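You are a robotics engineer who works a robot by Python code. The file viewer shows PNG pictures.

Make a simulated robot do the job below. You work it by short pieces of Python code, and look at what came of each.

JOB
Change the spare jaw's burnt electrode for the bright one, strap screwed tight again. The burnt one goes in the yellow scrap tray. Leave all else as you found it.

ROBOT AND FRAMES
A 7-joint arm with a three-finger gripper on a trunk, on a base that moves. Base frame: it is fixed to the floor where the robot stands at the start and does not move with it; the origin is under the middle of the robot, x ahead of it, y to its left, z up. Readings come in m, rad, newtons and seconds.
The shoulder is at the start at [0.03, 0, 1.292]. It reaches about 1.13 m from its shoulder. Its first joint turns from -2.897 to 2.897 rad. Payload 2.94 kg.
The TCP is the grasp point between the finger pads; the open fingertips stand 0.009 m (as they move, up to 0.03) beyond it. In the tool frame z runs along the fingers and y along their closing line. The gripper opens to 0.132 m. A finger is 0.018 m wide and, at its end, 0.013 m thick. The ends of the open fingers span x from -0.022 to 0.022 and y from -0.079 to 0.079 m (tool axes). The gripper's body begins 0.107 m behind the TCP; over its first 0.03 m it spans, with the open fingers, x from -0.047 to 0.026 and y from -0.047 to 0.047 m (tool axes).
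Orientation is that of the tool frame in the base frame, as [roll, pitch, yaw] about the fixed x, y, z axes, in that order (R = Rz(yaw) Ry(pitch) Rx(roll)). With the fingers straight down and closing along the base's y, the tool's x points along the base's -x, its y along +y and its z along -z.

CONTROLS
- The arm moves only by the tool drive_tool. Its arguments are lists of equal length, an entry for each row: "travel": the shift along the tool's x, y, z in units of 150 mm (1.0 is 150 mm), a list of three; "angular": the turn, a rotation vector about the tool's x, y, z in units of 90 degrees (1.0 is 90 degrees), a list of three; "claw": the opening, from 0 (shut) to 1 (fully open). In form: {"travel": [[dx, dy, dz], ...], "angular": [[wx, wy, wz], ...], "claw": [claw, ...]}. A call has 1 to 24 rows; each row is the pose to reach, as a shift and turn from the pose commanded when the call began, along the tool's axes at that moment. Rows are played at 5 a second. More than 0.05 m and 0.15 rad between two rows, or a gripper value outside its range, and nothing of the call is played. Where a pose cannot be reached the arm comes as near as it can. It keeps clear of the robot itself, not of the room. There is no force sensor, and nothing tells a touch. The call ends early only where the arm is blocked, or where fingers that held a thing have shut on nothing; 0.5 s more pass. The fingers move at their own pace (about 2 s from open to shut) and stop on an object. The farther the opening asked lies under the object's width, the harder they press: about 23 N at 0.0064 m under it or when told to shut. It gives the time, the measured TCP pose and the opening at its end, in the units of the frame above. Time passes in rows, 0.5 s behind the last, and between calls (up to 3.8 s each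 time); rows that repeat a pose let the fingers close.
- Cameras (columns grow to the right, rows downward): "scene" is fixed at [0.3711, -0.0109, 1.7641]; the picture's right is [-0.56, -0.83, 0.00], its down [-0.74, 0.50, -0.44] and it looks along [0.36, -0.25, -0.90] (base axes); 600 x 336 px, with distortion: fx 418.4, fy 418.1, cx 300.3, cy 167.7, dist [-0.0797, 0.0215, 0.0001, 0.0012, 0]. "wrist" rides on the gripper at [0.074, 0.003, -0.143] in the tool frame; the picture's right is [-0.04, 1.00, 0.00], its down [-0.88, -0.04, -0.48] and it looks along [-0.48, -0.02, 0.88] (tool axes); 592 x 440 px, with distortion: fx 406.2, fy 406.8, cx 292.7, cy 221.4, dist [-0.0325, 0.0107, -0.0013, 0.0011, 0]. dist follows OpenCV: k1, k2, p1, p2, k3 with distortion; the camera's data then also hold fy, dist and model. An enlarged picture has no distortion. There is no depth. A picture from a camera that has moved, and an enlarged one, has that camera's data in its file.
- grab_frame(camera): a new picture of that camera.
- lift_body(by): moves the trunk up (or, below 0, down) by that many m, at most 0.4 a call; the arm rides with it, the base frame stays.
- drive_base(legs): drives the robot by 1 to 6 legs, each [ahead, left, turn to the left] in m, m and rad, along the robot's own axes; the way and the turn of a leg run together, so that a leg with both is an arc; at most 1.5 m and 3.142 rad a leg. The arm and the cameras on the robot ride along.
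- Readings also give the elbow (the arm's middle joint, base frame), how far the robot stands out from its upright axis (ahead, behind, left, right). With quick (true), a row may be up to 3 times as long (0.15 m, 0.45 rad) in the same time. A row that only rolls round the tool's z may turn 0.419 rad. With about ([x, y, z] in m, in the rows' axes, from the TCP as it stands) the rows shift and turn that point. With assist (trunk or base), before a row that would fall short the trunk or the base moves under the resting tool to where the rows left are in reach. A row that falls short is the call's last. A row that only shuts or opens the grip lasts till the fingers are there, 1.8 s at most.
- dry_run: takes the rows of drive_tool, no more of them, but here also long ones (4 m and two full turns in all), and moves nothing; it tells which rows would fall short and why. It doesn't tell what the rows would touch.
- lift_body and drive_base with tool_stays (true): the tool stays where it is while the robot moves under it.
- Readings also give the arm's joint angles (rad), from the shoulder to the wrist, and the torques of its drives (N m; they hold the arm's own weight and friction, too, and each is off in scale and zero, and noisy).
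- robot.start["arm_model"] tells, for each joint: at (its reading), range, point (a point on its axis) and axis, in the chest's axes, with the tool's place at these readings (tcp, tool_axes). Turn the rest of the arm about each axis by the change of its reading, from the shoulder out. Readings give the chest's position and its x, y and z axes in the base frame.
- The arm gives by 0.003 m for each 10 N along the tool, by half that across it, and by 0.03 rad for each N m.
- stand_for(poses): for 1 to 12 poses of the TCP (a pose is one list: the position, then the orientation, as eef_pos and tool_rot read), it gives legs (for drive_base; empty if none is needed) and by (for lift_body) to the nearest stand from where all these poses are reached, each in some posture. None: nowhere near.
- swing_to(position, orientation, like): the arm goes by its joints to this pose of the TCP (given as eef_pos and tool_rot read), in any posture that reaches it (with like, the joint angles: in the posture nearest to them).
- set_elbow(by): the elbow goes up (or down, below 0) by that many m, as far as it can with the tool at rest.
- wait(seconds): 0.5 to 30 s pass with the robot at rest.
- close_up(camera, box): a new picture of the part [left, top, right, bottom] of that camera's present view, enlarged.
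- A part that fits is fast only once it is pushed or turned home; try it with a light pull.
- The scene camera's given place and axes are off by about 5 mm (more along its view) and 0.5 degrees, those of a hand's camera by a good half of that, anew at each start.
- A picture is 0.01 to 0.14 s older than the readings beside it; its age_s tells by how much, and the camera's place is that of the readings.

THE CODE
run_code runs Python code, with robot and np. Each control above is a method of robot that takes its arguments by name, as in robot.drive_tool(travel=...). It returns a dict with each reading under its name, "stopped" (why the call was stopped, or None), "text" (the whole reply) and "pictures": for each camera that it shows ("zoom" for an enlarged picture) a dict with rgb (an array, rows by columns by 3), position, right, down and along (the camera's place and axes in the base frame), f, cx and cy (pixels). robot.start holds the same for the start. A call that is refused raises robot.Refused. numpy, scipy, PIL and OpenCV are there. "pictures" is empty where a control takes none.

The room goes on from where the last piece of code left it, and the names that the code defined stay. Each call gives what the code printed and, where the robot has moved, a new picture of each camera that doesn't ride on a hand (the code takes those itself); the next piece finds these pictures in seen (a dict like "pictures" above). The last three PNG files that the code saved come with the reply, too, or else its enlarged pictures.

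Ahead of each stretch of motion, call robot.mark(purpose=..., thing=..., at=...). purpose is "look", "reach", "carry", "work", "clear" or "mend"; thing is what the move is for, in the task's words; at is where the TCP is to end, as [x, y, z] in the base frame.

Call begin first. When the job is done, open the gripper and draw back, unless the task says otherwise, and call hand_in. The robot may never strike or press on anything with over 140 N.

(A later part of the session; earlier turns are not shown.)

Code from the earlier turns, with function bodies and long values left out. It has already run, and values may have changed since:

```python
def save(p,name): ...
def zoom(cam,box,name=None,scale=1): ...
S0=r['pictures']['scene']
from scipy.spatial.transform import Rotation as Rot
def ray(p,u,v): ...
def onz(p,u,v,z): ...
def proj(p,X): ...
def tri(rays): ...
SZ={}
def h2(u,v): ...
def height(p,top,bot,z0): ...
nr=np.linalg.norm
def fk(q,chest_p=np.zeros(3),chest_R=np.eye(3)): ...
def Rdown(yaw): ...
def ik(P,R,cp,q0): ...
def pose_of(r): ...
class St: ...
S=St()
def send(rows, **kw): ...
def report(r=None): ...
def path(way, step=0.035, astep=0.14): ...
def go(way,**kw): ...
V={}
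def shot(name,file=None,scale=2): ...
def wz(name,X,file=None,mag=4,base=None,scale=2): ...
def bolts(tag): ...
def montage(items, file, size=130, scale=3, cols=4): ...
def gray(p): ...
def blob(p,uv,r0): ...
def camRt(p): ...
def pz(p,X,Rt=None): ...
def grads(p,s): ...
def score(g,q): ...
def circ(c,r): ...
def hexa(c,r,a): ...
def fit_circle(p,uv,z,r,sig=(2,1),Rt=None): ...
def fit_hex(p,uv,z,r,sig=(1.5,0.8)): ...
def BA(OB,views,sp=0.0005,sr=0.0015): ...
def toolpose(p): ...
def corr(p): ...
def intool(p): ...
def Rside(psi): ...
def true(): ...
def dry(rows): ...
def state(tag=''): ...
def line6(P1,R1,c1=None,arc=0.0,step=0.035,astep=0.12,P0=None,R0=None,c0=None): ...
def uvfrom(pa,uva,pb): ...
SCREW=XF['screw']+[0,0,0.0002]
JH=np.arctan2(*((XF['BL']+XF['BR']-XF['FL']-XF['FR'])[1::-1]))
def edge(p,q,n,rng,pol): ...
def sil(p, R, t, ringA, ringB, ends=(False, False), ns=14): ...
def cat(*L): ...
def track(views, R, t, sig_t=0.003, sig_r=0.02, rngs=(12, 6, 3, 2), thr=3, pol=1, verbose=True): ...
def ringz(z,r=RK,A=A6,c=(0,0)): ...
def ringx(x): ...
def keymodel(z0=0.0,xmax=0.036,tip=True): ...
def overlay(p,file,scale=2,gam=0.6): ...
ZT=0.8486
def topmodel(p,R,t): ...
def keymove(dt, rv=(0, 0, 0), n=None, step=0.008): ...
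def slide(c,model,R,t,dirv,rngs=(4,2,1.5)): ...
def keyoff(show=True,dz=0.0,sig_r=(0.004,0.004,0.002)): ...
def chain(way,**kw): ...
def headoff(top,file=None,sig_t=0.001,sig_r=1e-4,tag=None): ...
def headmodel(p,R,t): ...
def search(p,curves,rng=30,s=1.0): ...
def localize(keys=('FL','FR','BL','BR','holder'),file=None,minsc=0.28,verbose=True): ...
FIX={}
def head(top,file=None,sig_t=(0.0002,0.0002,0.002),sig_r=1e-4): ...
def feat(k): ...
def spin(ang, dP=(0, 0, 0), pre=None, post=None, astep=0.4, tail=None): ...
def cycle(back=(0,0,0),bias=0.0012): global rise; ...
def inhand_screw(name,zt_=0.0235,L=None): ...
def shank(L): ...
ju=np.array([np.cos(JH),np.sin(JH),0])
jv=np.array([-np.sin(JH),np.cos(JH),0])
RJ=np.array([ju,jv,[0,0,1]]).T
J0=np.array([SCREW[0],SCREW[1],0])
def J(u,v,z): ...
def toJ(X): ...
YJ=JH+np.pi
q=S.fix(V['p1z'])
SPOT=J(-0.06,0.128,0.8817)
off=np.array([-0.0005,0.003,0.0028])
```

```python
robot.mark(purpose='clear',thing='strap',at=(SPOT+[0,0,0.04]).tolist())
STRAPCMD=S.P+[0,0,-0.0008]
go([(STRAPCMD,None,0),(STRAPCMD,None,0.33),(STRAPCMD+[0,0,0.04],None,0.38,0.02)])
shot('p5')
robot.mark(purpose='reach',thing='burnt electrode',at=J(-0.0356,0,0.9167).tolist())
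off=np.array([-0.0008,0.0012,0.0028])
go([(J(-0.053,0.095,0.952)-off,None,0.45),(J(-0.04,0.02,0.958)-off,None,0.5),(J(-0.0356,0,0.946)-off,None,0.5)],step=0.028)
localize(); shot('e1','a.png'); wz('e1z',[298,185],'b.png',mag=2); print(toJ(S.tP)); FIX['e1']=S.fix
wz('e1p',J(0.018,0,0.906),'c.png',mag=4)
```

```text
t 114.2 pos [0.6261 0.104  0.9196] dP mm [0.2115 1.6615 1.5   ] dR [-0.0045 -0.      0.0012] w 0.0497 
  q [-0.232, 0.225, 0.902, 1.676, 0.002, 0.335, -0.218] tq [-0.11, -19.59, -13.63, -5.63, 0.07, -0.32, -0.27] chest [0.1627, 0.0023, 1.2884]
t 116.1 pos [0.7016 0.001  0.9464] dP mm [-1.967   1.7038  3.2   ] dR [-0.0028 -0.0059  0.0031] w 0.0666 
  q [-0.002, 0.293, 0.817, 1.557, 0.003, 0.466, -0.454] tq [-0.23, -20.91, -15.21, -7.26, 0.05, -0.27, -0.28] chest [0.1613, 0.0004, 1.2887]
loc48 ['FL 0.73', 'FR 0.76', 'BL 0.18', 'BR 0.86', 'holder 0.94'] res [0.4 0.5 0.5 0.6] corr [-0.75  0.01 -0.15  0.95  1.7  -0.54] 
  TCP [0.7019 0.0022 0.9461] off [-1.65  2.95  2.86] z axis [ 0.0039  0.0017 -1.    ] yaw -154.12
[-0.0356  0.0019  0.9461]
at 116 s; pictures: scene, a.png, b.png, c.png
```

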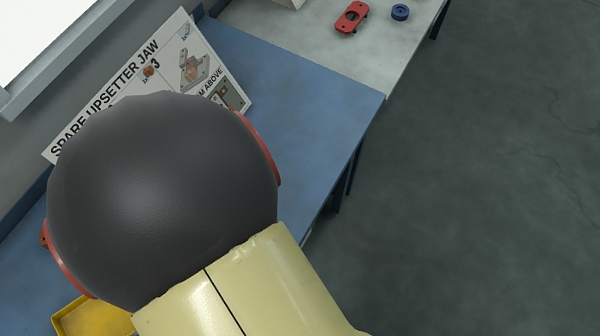

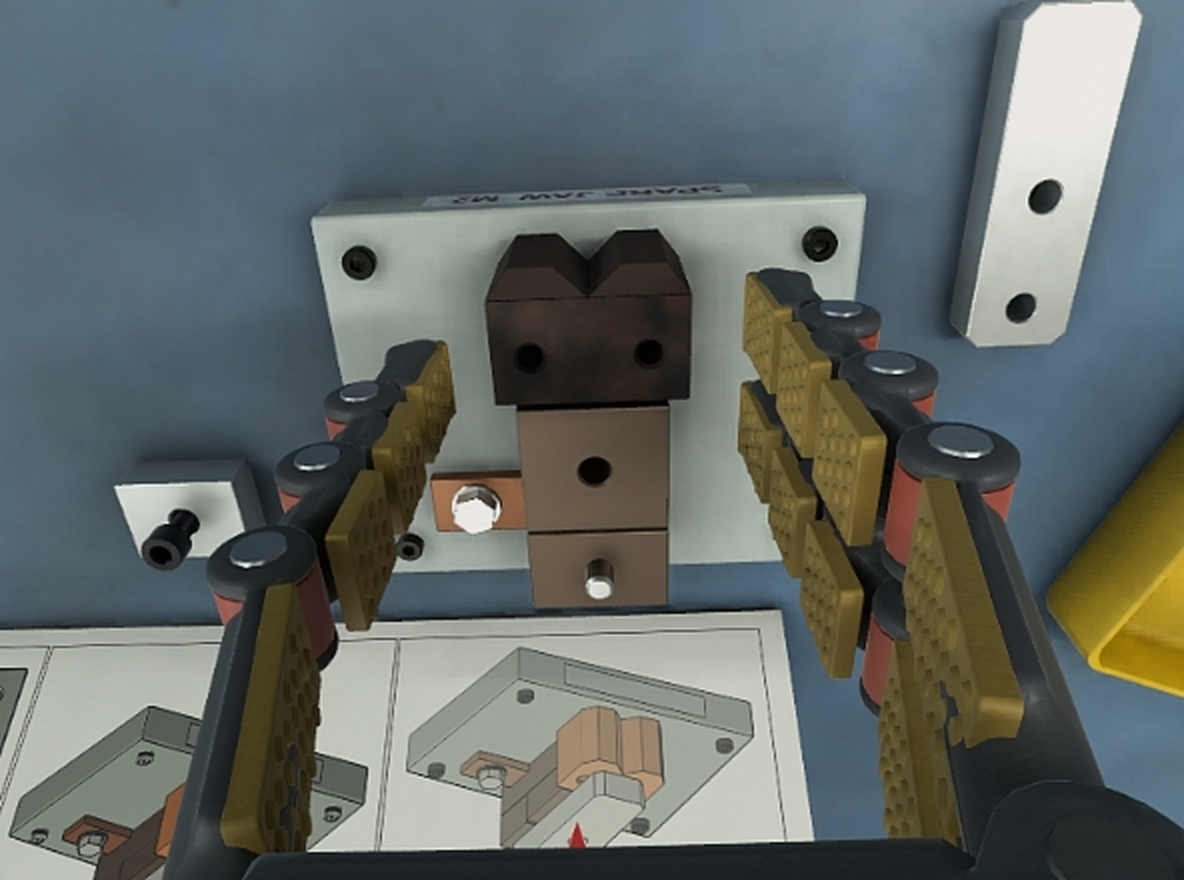

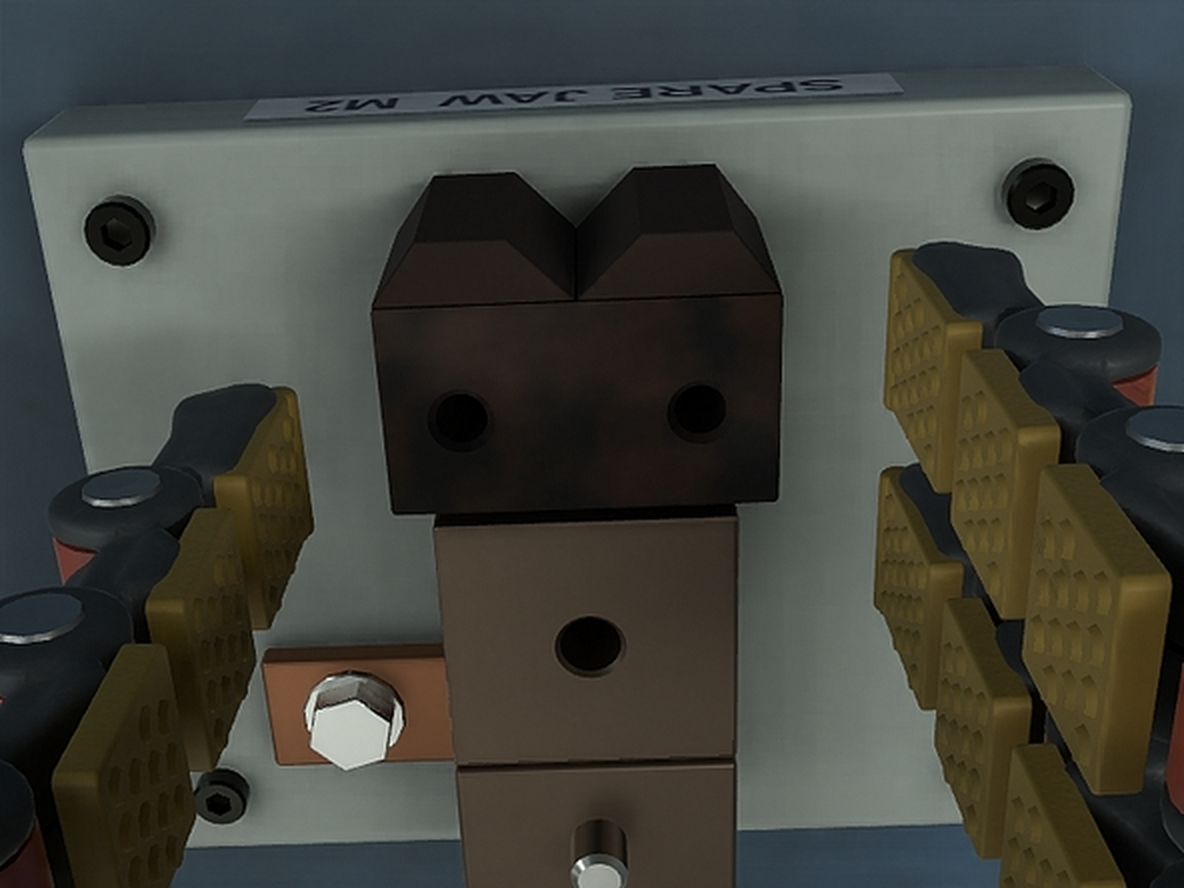

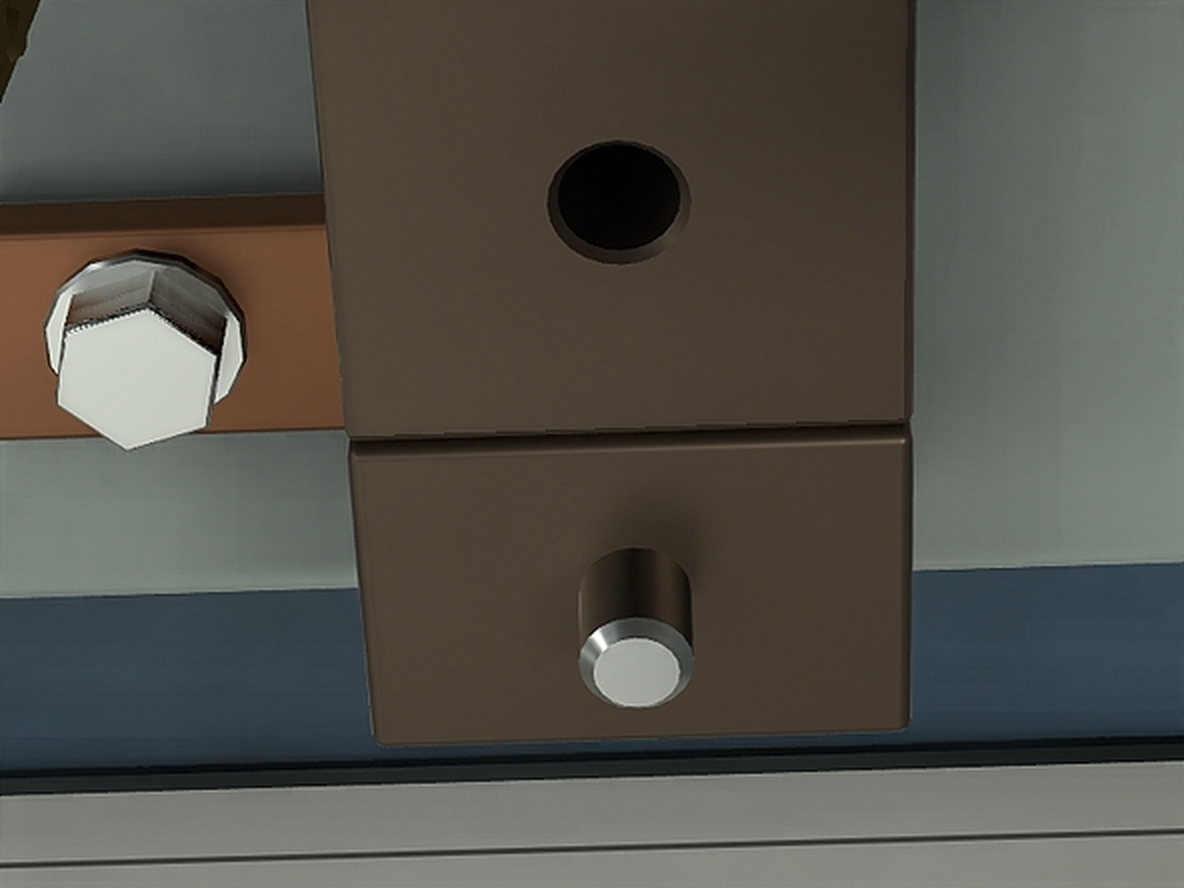

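```python
q=S.fix(V['e1z']); ZE=0.9047
for nm,uv,z in [('h',(460,421),ZE),('h',(698,412),ZE),('el',(372,309),ZE),('el',(783,293),ZE),('el',(391,515),ZE),('el',(778,501),ZE),('nose',(414,242),ZE-.001),('nose',(509,238),ZE-.001),('nose',(641,233),ZE-.001),('nose',(735,230),ZE-.001),('foot',(433,176),0.8706),('foot',(714,164),0.8706),('thread',(590,646),0.9032),('body',(435,526),0.9032)]:
    print(nm,(toJ(onz(q,*h2(*uv),z))*1e3).round(1))
wz('e1h',J(-0.04,0,ZE),mag=4); wz('e1s',[520,90],mag=2)
S.tilt=Rot.from_rotvec([0.0035,0.004,0]).as_matrix()
go([(J(-0.0356,0,0.9167)-np.array([-0.0013,0.0028,0.0028]),YJ,0.48,0.012)])
localize(); print(toJ(S.tP))
go([(S.P,None,0.0)])
localize(); print(toJ(S.tP)); shot('e2','a.png'); wz('e2z',[298,185],'b.png',mag=2.5); FIX['e2']=S.fix; ELPICK=(S.P.copy(),S.R.copy(),S.tP.copy(),S.tR.copy())
```

```text
h [-35.  -14.9 904.7]
h [-35.   14.5 904.7]
el [-49.8 -24.4 904.7]
el [-49.8  24.7 904.7]
el [-22.4 -24.7 904.7]
el [-22.5  24.6 904.7]
nose [-57.4 -18.7 903.7]
nose [-57.5  -7.5 903.7]
nose [-57.4   8.  903.7]
nose [-57.3  19.  903.7]
foot [-56.9 -19.2 870.6]
foot [-57.   19.  870.6]
thread [ -1.2  -0.  903.2]
body [-19.9 -19.4 903.2]
t 117.2 pos [ 0.7025 -0.      0.9158] dP mm [-1.567   2.3038  1.9   ] dR [-0.0008 -0.006   0.0031] w 0.0632 
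  q [0.002, 0.349, 0.834, 1.525, 0.002, 0.426, -0.454] tq [0.06, -22.32, -14.82, -6.37, 0.11, -0.3, -0.31] chest [0.1631, 0.0006, 1.2891]
loc49 ['FL 0.71', 'FR 0.84', 'BL 0.17', 'BR 0.81', 'holder 0.90'] res [0.2 0.1 0.4 0.2] corr [-0.17  0.64  2.04 -0.11 -0.64  0.38] 
  TCP [0.7032 0.0004 0.9164] off [-0.82  2.74  2.51] z axis [ 0.0001  0.0001 -1.    ] yaw -154.13
[-0.0352 -0.0003  0.9164]
t 118.9 pos [0.7017 0.0003 0.9168] dP mm [-2.367   2.6038  2.9   ] dR [-0.0049 -0.0025  0.0032] w 0.05 
  q [-0.002, 0.342, 0.85, 1.511, -0.002, 0.435, -0.449] tq [0.22, -23.28, -16.55, -7.58, 0.23, -0.89, -0.4] chest [0.1627, 0.0007, 1.2891]
loc50 ['FL 0.66', 'FR 0.80', 'BL 0.16', 'BR 0.39', 'holder 0.92'] res [0.2 0.2 0.6 0.3] corr [-0.    0.7   0.23  0.43  0.6   0.24] 
  TCP [0.7031 0.0012 0.9165] off [-0.93  3.5   2.58] z axis [-0.001  -0.0002 -1.    ] yaw -154.12
[-0.035   0.0005  0.9165]
at 119 s; pictures: scene, a.png, b.png
```

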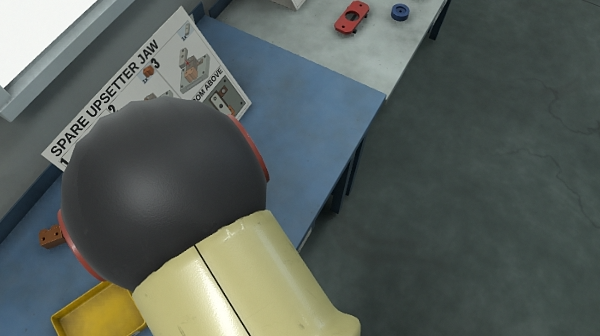

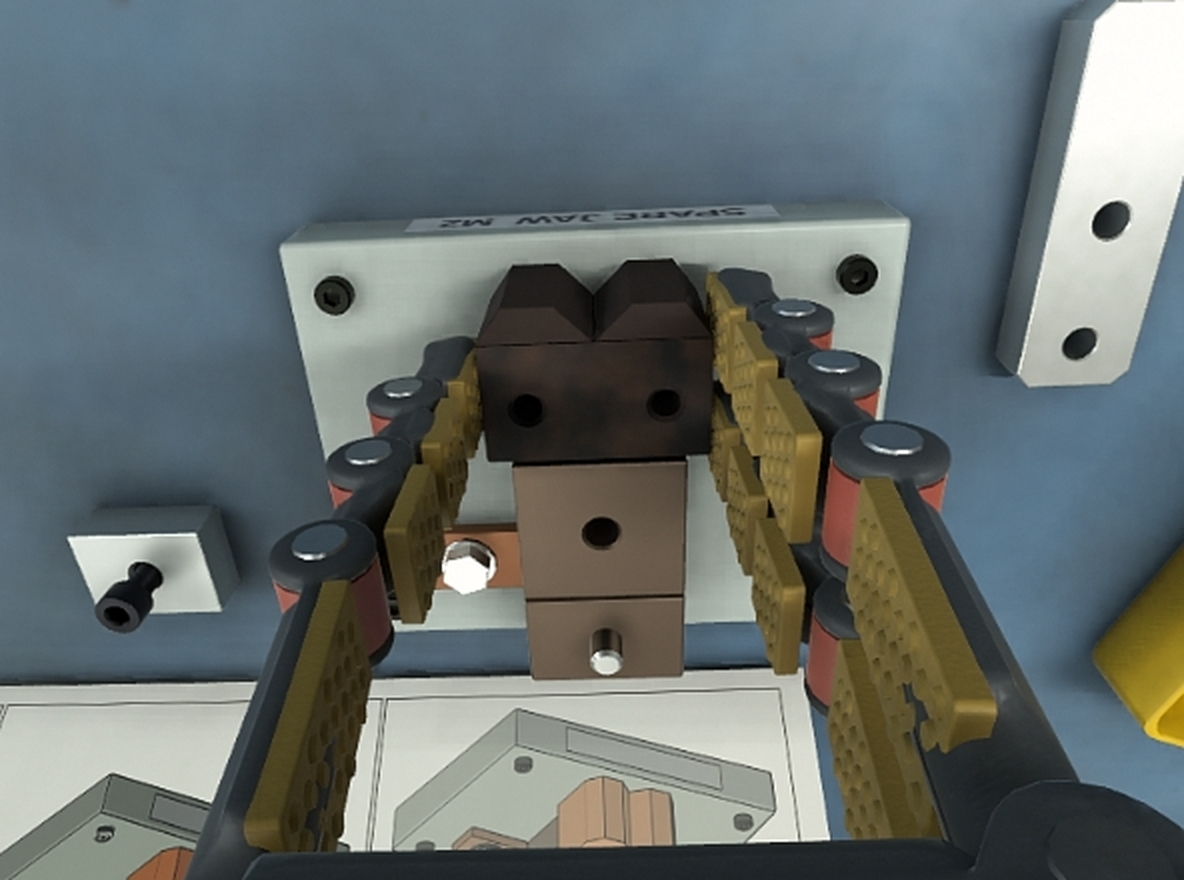

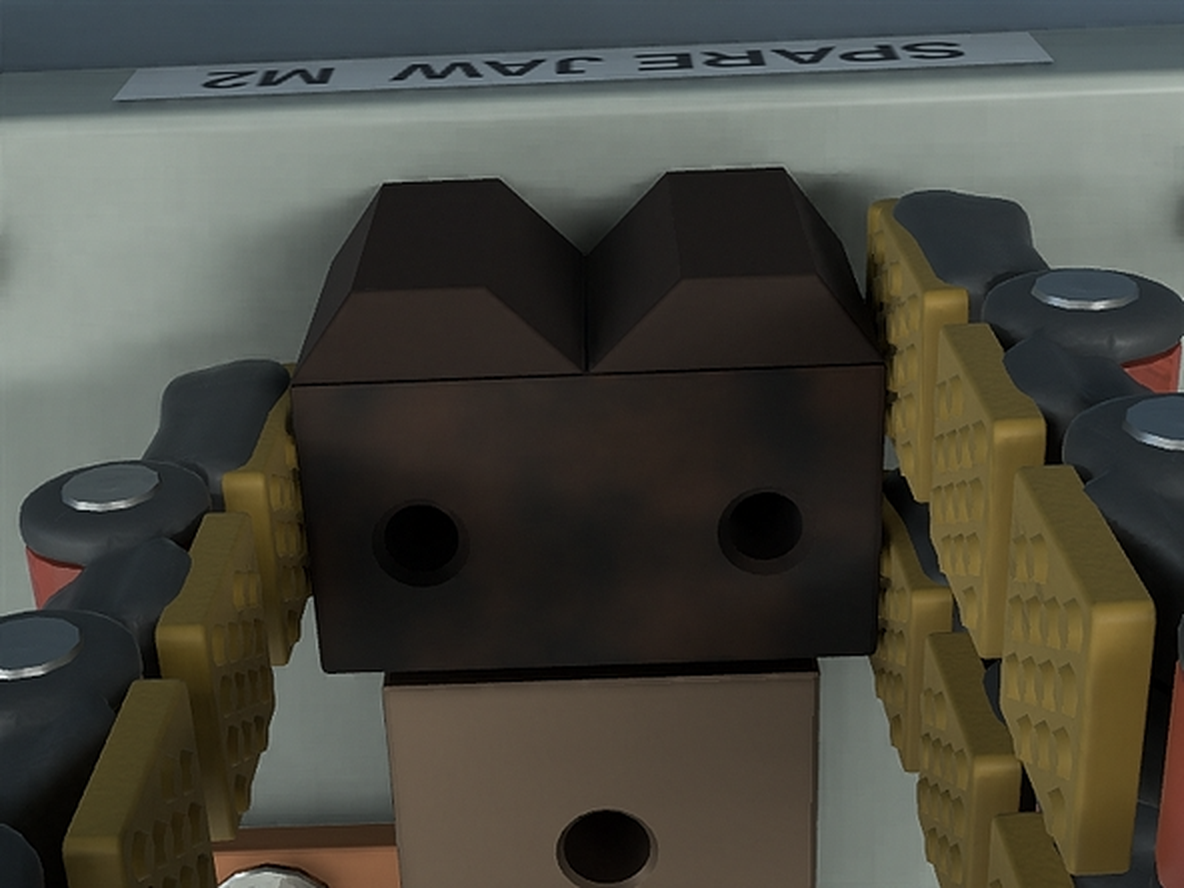

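```python
ZE=0.9027
sq=corr(S0); TC=[onz(sq,*uv,ZT+0.028) for uv in [(117,272.5),(148.5,320),(50.5,318)]]; print(TC); TRAY=(TC[1]+TC[2])/2; print(TRAY)
robot.mark(purpose='carry',thing='burnt electrode',at=[TRAY[0],TRAY[1],0.898])
go([(S.P+[0,0.0003,0.008],None,0,0.004)])
localize(); print(toJ(S.tP)); wz('e3z',[298,185],'b.png',mag=2.5); FIX['e3']=S.fix
```

```text
[array([0.7501, 0.208 , 0.8766]), array([0.6244, 0.1942, 0.8766]), array([0.7415, 0.3659, 0.8766])]
[0.683  0.28   0.8766]
t 119.8 pos [0.7021 0.001  0.9232] dP mm [-1.967   3.0038  1.3   ] dR [-0.0038 -0.002   0.0052] w 0.0497 
  q [0.0, 0.33, 0.845, 1.518, 0.003, 0.445, -0.454] tq [0.26, -23.62, -17.42, -8.22, 0.22, -0.74, -0.38] chest [0.163, 0.0006, 1.2891]
loc51 ['FL 0.69', 'FR 0.79', 'BL 0.16', 'BR 0.37', 'holder 0.93'] res [0.2 0.2 0.1 0.2] corr [-0.82  0.06  0.2   0.23  0.31 -1.72] 
  TCP [0.7032 0.0012 0.9232] off [-0.84  3.18  1.34] z axis [-0.0029  0.0008 -1.    ] yaw -154.10
[-0.0349  0.0004  0.9232]
at 120 s; pictures: scene, b.png
```

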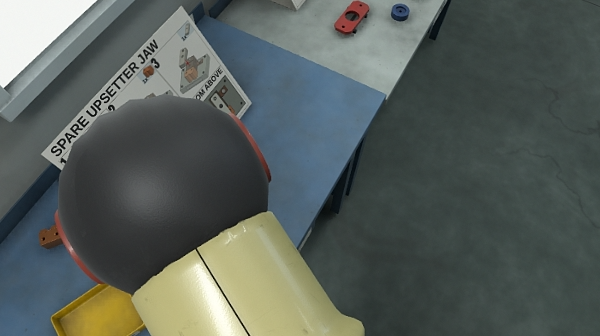

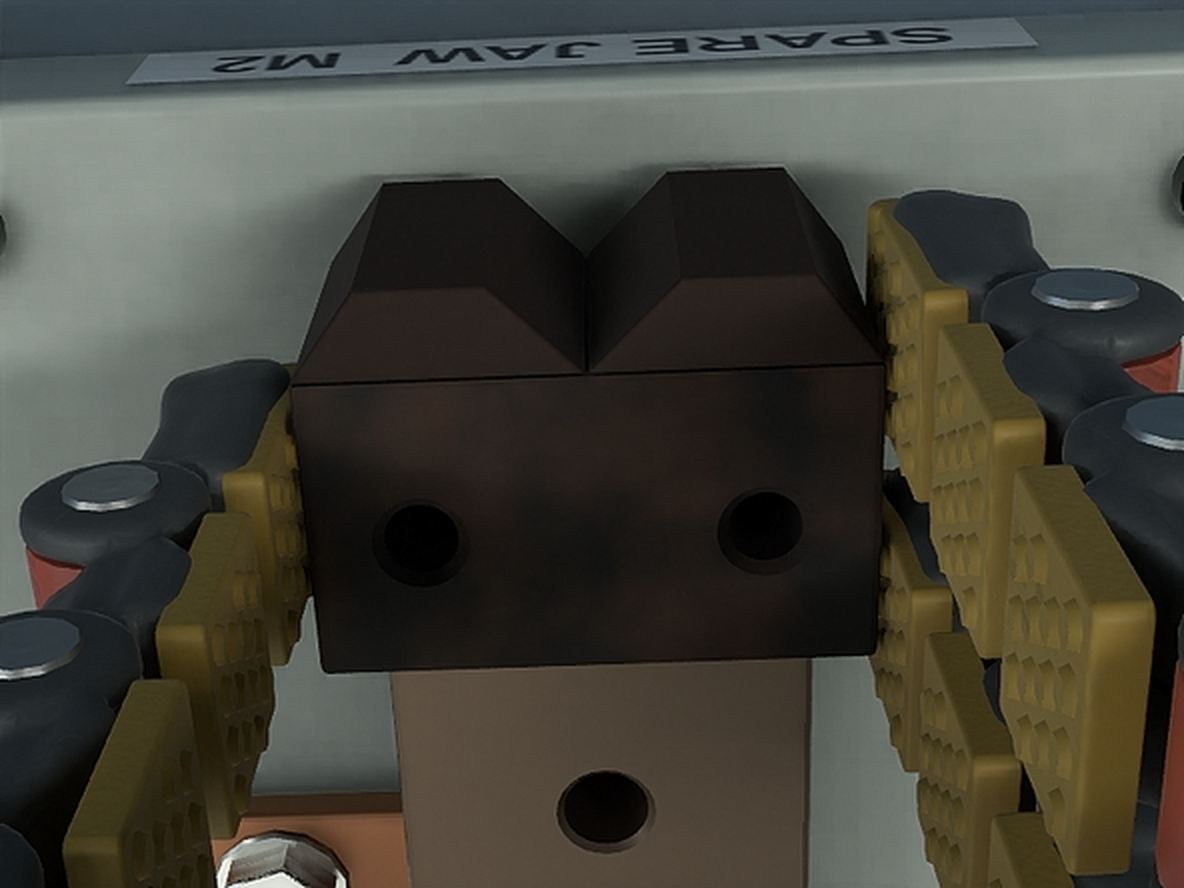

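```python
go([(S.P+[0,0,0.014],None,0,0.005),(S.P+[0,0,0.036],None,0,0.012),(S.P+[0,0,0.042]+0.085*jv,None,0,0.025)])
localize(file='c.png'); shot('e4','a.png'); FIX['e4']=S.fix; wz('e4p',J(-0.034,0,0.88),'b.png',mag=5)
for uv in [(11,121),(0,110),(0,80),(10,97),(135,0)]:
    o,d=ray(sq,*uv)
    print(uv,[ (lambda X:(round(X@ju,3),round(X@jv,3),round(X[2],3)))(o+d*(n-o@ju)/(d@ju)) for n in (1.0,1.04,1.08)])
print(onz(sq,0,243,ZT)@ju, onz(sq,0,221,ZT+0.06)@ju)
```

```text
t 122.0 pos [0.6675 0.0764 0.9663] dP mm [0.2091 1.7715 2.4   ] dR [-0.0049 -0.0047  0.0052] w 0.0497 
  q [-0.155, 0.197, 0.841, 1.635, 0.002, 0.464, -0.297] tq [0.53, -21.07, -16.9, -7.91, 0.12, -0.15, -0.28] chest [0.1622, 0.0029, 1.2883]
loc52 ['FL 0.69', 'FR 0.81', 'BL 0.86', 'BR 0.93'] res [0.8 0.3 0.6 0.3] corr [-0.3   0.79  0.6  -1.04 -0.26  0.69] 
  TCP [0.668  0.0776 0.9658] off [0.67 2.94 1.9 ] z axis [-0.0001 -0.0002 -1.    ] yaw -154.11
(11, 121) [(np.float64(1.0), np.float64(-0.258), np.float64(1.131)), (np.float64(1.04), np.float64(-0.263), np.float64(1.093)), (np.float64(1.08), np.float64(-0.268), np.float64(1.055))]
(0, 110) [(np.float64(1.0), np.float64(-0.259), np.float64(1.165)), (np.float64(1.04), np.float64(-0.264), np.float64(1.129)), (np.float64(1.08), np.float64(-0.269), np.float64(1.094))]
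(0, 80) [(np.float64(1.0), np.float64(-0.296), np.float64(1.209)), (np.float64(1.04), np.float64(-0.303), np.float64(1.176)), (np.float64(1.08), np.float64(-0.311), np.float64(1.143))]
(10, 97) [(np.float64(1.0), np.float64(-0.287), np.float64(1.17)), (np.float64(1.04), np.float64(-0.294), np.float64(1.134)), (np.float64(1.08), np.float64(-0.301), np.float64(1.099))]
(135, 0) [(np.float64(1.0), np.float64(-0.614), np.float64(1.128)), (np.float64(1.04), np.float64(-0.64), np.float64(1.09)), (np.float64(1.08), np.float64(-0.667), np.float64(1.052))]
1.0656596911286862 1.0559772563630652
at 122 s; pictures: scene, c.png, a.png, b.png
```

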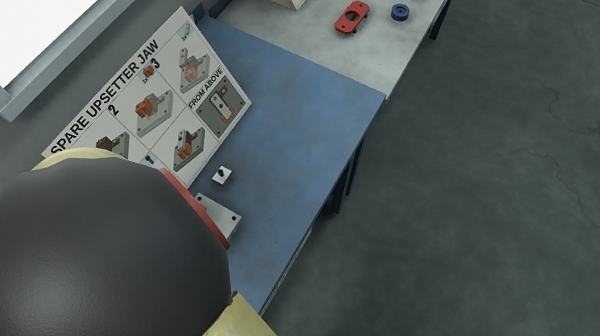

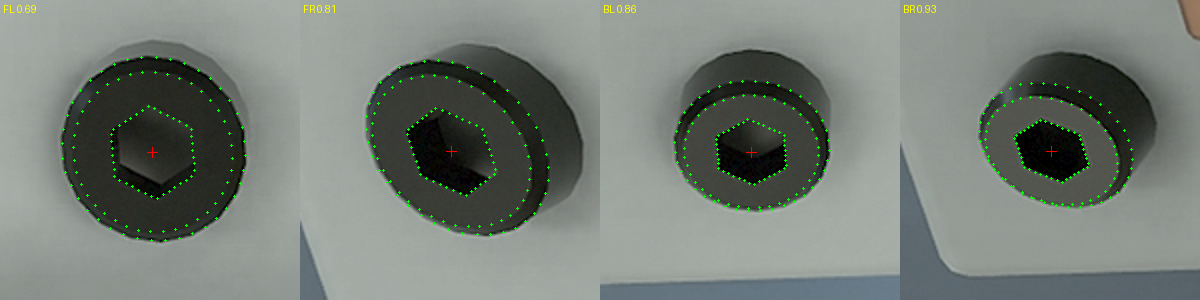

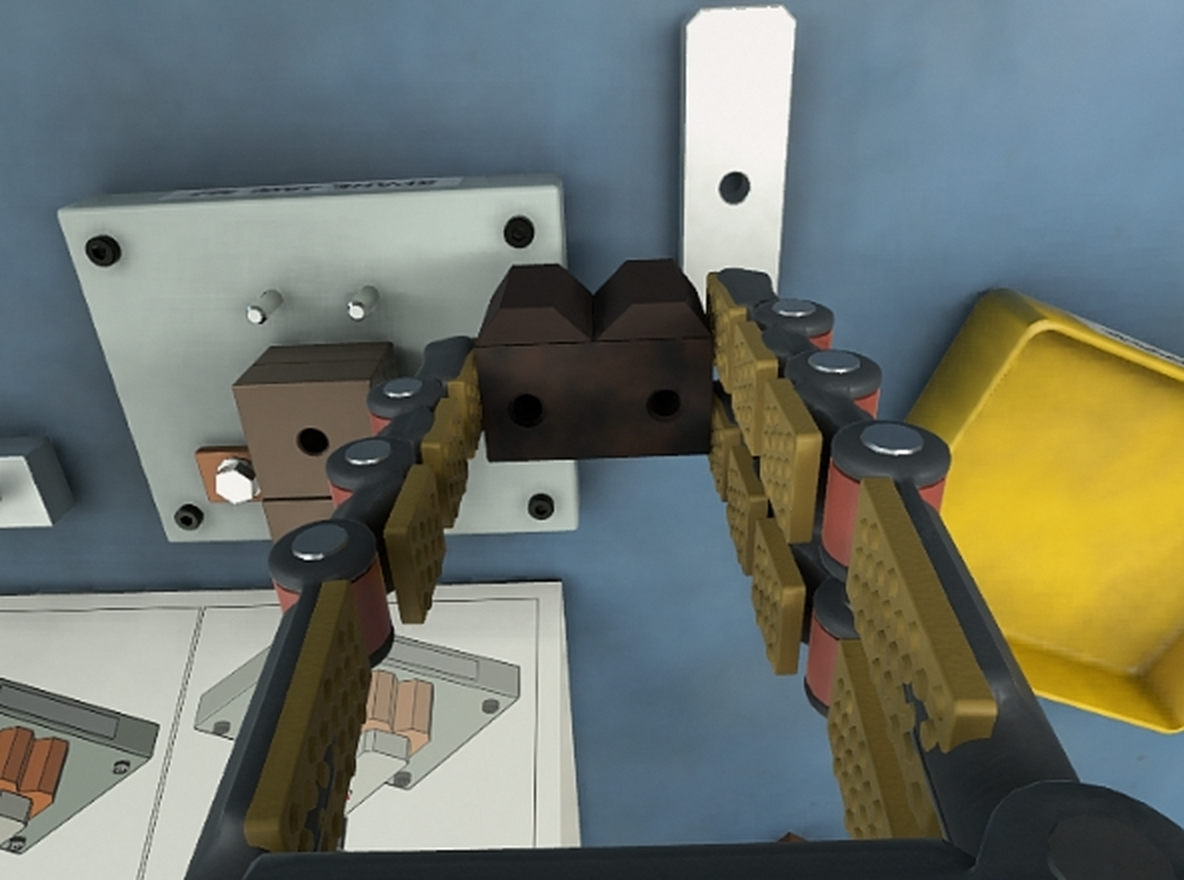

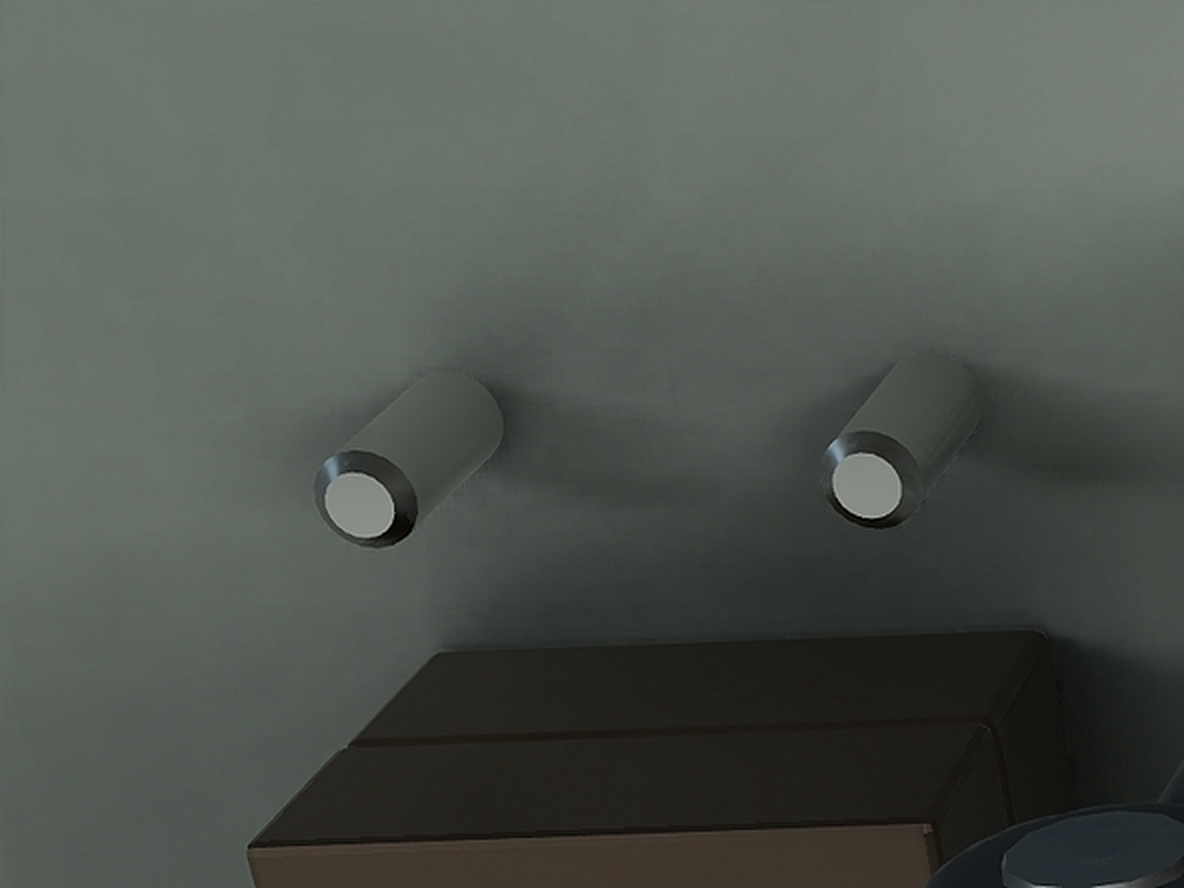

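```python
q=S.fix(V['e4p'])
for z in (0.884,0.8856,0.8866,0.888):
    print(z,[(toJ(onz(q,*h2(*uv),z))*1e3).round(2) for uv in [(359.5,505.5),(867,486)]])
print('body foot',[(toJ(onz(q,*h2(*uv),0.8706))*1e3).round(2) for uv in [(437,653),(1048,629)]],'top',[(toJ(onz(q,*h2(*uv),0.9012))*1e3).round(2) for uv in [(246,847),(933,822)]])
off=np.array([0,0.0025,0.0025]); T=np.array([TRAY[0],TRAY[1],0.8985])
go([(np.array([0.675,0.22,0.958])-off,np.radians(200),0),(T+[0,-0.01,0.04]-off,np.radians(198),0),(T+[0,0,0.01]-off,None,0,0.016),(T-off,None,0,0.005)])
state(); shot('t1','a.png')
```

```text
0.884 [array([-33.13, -16.18, 884.  ]), array([-33.13,  14.22, 884.  ])]
0.8856 [array([-33.67, -15.46, 885.6 ]), array([-33.67,  14.72, 885.6 ])]
0.8866 [array([-34.  , -15.01, 886.6 ]), array([-34.  ,  15.04, 886.6 ])]
0.888 [array([-34.47, -14.38, 888.  ]), array([-34.47,  15.48, 888.  ])]
body foot [array([-18.63, -19.56, 870.6 ]), array([-18.71,  19.89, 870.6 ])] top [array([-18.79, -19.81, 901.2 ]), array([-18.8 ,  19.89, 901.2 ])]
t 124.6 pos [0.6829 0.2794 0.8981] dP mm [-0.0542  1.857   2.1   ] dR [-0.0029 -0.0038  0.0004] w 0.0497 
  q [-0.513, 0.482, 0.787, 1.374, 0.0, 0.49, 0.199] tq [0.15, -25.9, -17.82, -8.13, 0.21, -0.17, -0.37] chest [0.1628, 0.0039, 1.2875]
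 true [0.6845 0.2793 0.8984] true-cmd mm [1.53 1.73 2.38] rot vs cmd [-4.  -5.3  0.3] z axis [ 0.0013 -0.0005 -1.    ] x heading -161.98
at 125 s; pictures: scene, a.png
```

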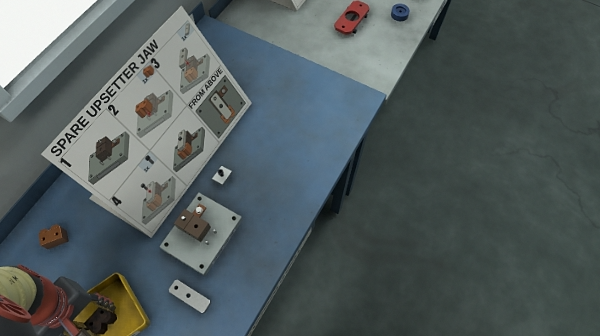

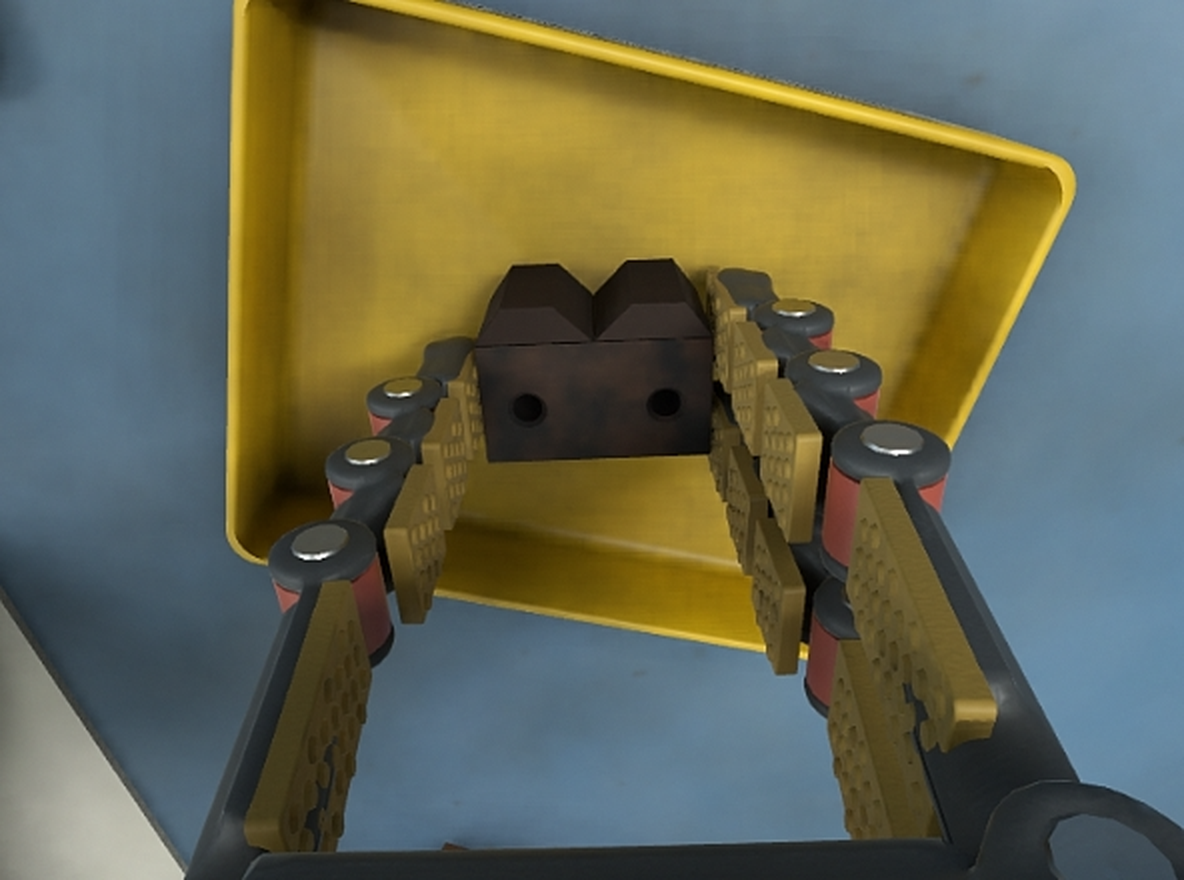

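```python
pb_=corr(SZ['bright']); E={k:onz(pb_,*h2(*uv),ZT+0.032) for k,uv in dict(b1=(431,439),b2=(690,339),f1=(411,310),f2=(668,214),h1=(471,362),h2=(628,302)).items()}
EC=(E['b1']+E['b2']+E['f1']+E['f2'])/4; dd=E['b2']-E['b1']+E['f2']-E['f1']; EY=np.arctan2(dd[1],dd[0])+np.pi/2+2*np.pi; print(EC,np.degrees(EY),nr(E['b1']-E['b2']),EC@ju,EC@jv)
robot.mark(purpose='clear',thing='burnt electrode',at=(T+[0,0,0.05]).tolist())
P1=S.P+[0,0,-0.0018]
go([(P1,None,0),(P1,None,0.48),(P1+[0,0,0.045],None,0.5,0.023)])
shot('t2','b.png')
robot.mark(purpose='reach',thing='bright electrode',at=[EC[0],EC[1],0.8945])
way=[(np.array([0.83,0.325,0.965])-off,EY-0.25,0.55),(np.array([EC[0]-0.01,EC[1]+0.002,0.950])-off,EY,0.55),(np.array([EC[0],EC[1],0.935])-off,EY,0.55)]
rows,_=path(way,astep=0.147,step=0.025); print(len(rows)); dry(rows[:24])
```

```text
[0.9095 0.3016 0.8806] 348.9963365931283 0.04956014811146116 0.9504617394126375 -0.12157291720299163
t 126.7 pos [0.6845 0.2798 0.9414] dP mm [1.5458 2.257  2.2   ] dR [-0.006  -0.0048  0.0004] w 0.0669 
  q [-0.513, 0.41, 0.763, 1.414, -0.002, 0.55, 0.201] tq [0.14, -24.25, -16.1, -7.63, 0.09, -0.33, -0.31] chest [0.1623, 0.0037, 1.2875]
21
every row is in reach
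at 127 s; pictures: scene, b.png
```

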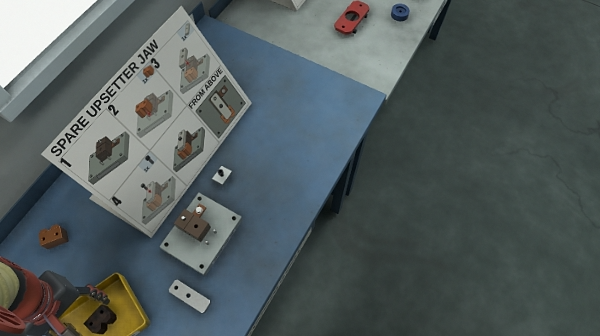

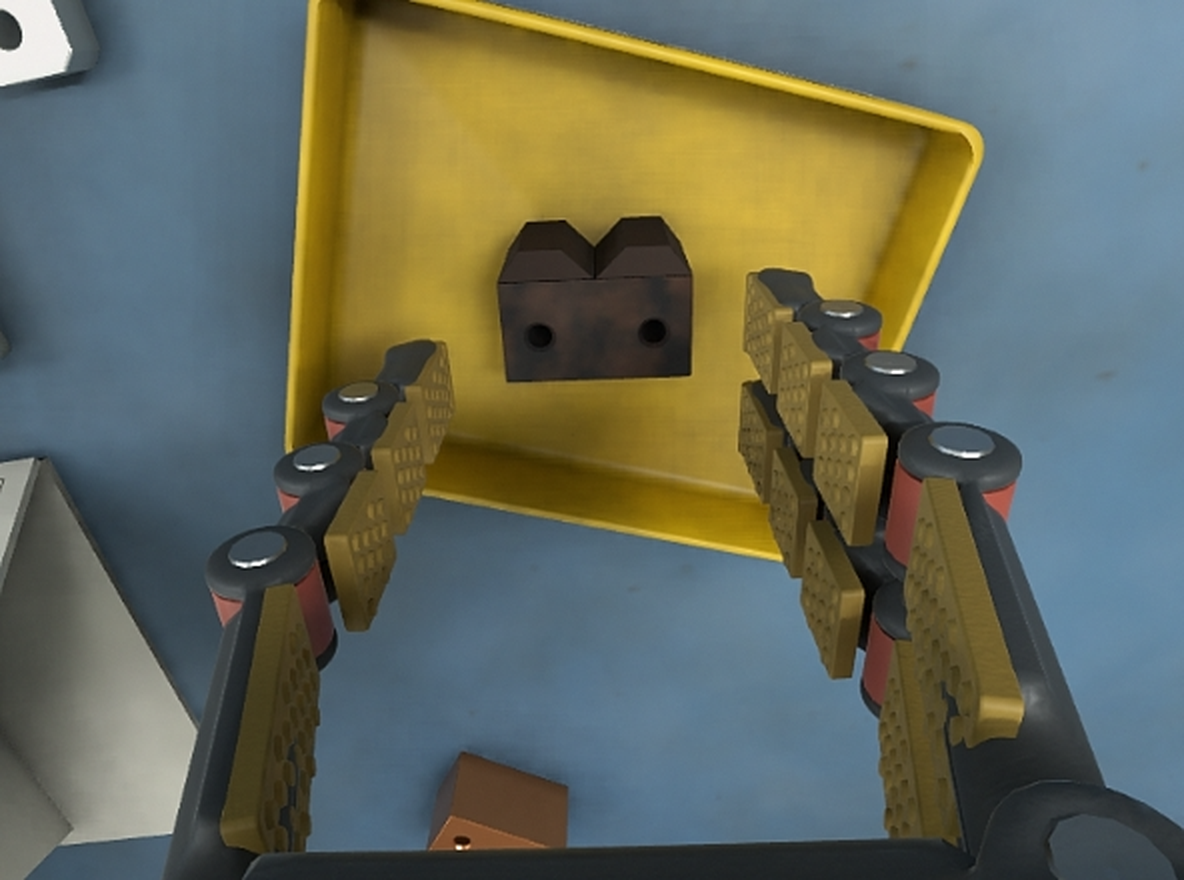

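```python
print(onz(corr(V['t2']),*h2(464,753),ZT),onz(corr(V['t2']),*h2(568,787),ZT),E['b2'],E['b1'])
go(way,astep=0.147,step=0.025)
state(); shot('b1','a.png'); wz('b1z',[298,165],'b.png',mag=3)
```

```text
[0.891  0.2785 0.8486] [0.8994 0.3258 0.8486] [0.8911 0.28   0.8806] [0.9004 0.3287 0.8806]
t 131.5 pos [0.9104 0.3018 0.9352] dP mm [0.9048 2.6777 2.7   ] dR [-0.      0.0004 -0.002 ] w 0.0729 
  q [-0.394, 0.988, 0.403, 0.789, 0.005, 0.958, -2.559] tq [0.55, -32.88, -19.73, -10.45, 0.01, -0.19, -0.33] chest [0.1632, 0.0039, 1.2885]
 true [0.9099 0.301  0.935 ] true-cmd mm [0.36 1.91 2.53] rot vs cmd [-0.6 -0.2  2. ] z axis [-0.0038  0.0028 -1.    ] x heading -10.89
at 132 s; pictures: scene, a.png, b.png
```

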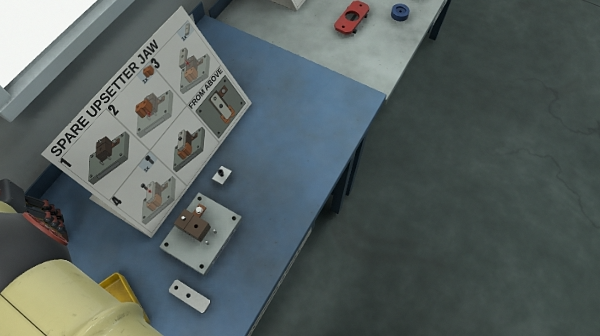

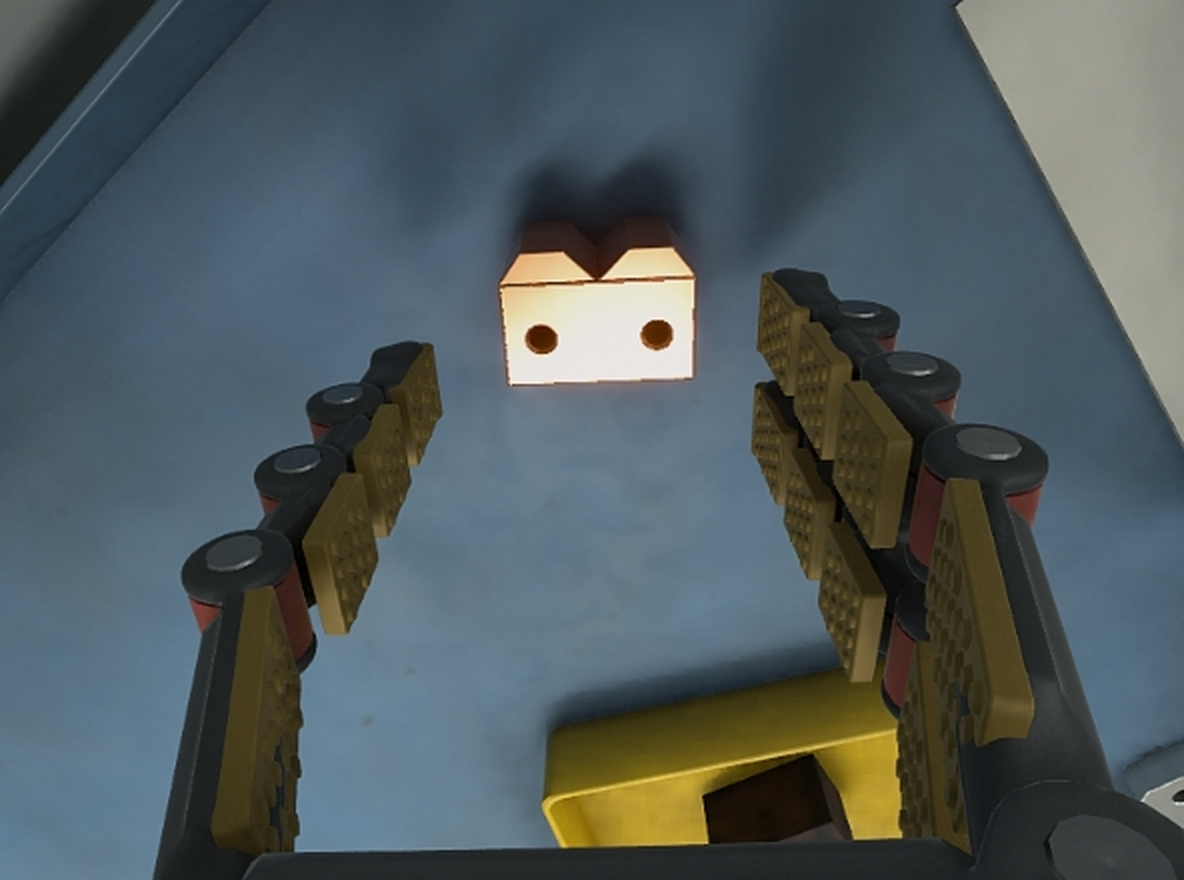

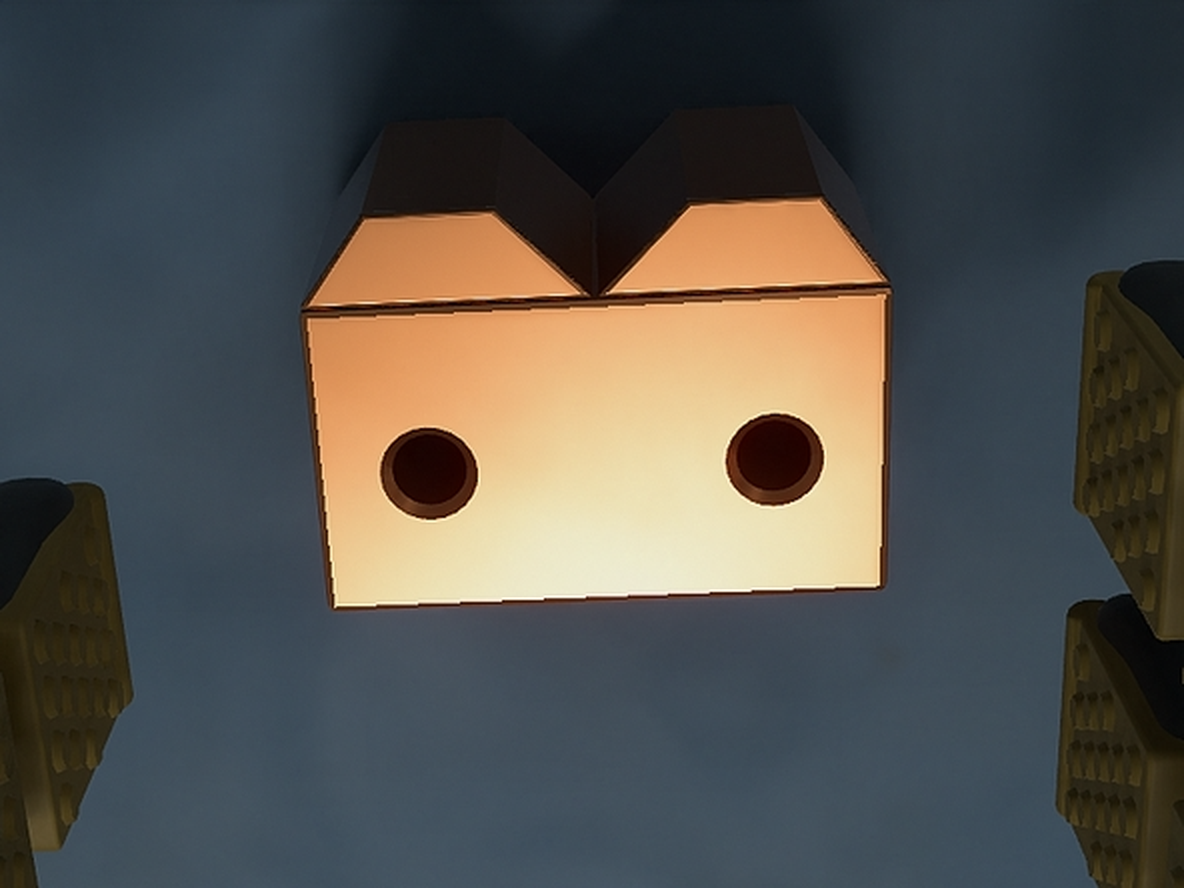

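```python
q=corr(V['b1z']); H=[fit_circle(q,h2(*uv),ZT+0.032,0.0042)[1] for uv in [(429,473),(775,459)]]
hc=(H[0]+H[1])/2; dy=H[1]-H[0]; ey=np.arctan2(dy[1],dy[0])+np.pi/2+2*np.pi; print(H,nr(dy),np.degrees(ey),S.tR.T@(hc-S.tP)*1e3)
G2=np.r_[hc[:2]+0.001*np.array([np.cos(ey),np.sin(ey)]),0.8945]; print(G2)
S.tilt=Rot.from_rotvec([0.002,0.002,0]).as_matrix()
go([(G2-(S.tP-S.P),ey,0.48,0.014)])
state(); wz('b2z',[298,185],'a.png',mag=2.5)
go([(S.P,None,0.0)])
state(); wz('b3z',[298,185],'b.png',mag=2.5)
```

```text
[array([0.9117, 0.3157, 0.8806]), array([0.906 , 0.2862, 0.8806])] 0.03007169599451404 349.0899321067721 [-0.7159  0.3941 54.4293]
[0.9098 0.3007 0.8945]
t 133.3 pos [0.9098 0.3    0.8937] dP mm [0.3092 1.1639 1.7264] dR [ 0.0021  0.0003 -0.0036] w 0.0637 
  q [-0.391, 1.047, 0.408, 0.763, 0.005, 0.915, -2.562] tq [0.54, -33.74, -19.37, -10.12, 0.1, -0.3, -0.35] chest [0.1638, 0.0052, 1.2891]
 true [0.9097 0.2994 0.8936] true-cmd mm [0.22 0.55 1.6 ] rot vs cmd [ 2.3 -0.6 -0.2] z axis [-0.0014  0.0043 -1.    ] x heading -10.92
t 134.7 pos [0.9092 0.3026 0.8963] dP mm [-0.2908  3.7639  4.3264] dR [ 0.0011  0.0005 -0.0036] w 0.0498 
  q [-0.393, 1.049, 0.407, 0.761, 0.005, 0.918, -2.56] tq [1.93, -32.98, -19.47, -10.35, -0.23, -0.06, -0.35] chest [0.1636, 0.0055, 1.2891]
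 true [0.9102 0.3015 0.8942] true-cmd mm [0.68 2.65 2.26] rot vs cmd [ 0.9  1.9 -1.6] z axis [-0.0039  0.0029 -1.    ] x heading -11.0
at 135 s; pictures: scene, a.png, b.png
```

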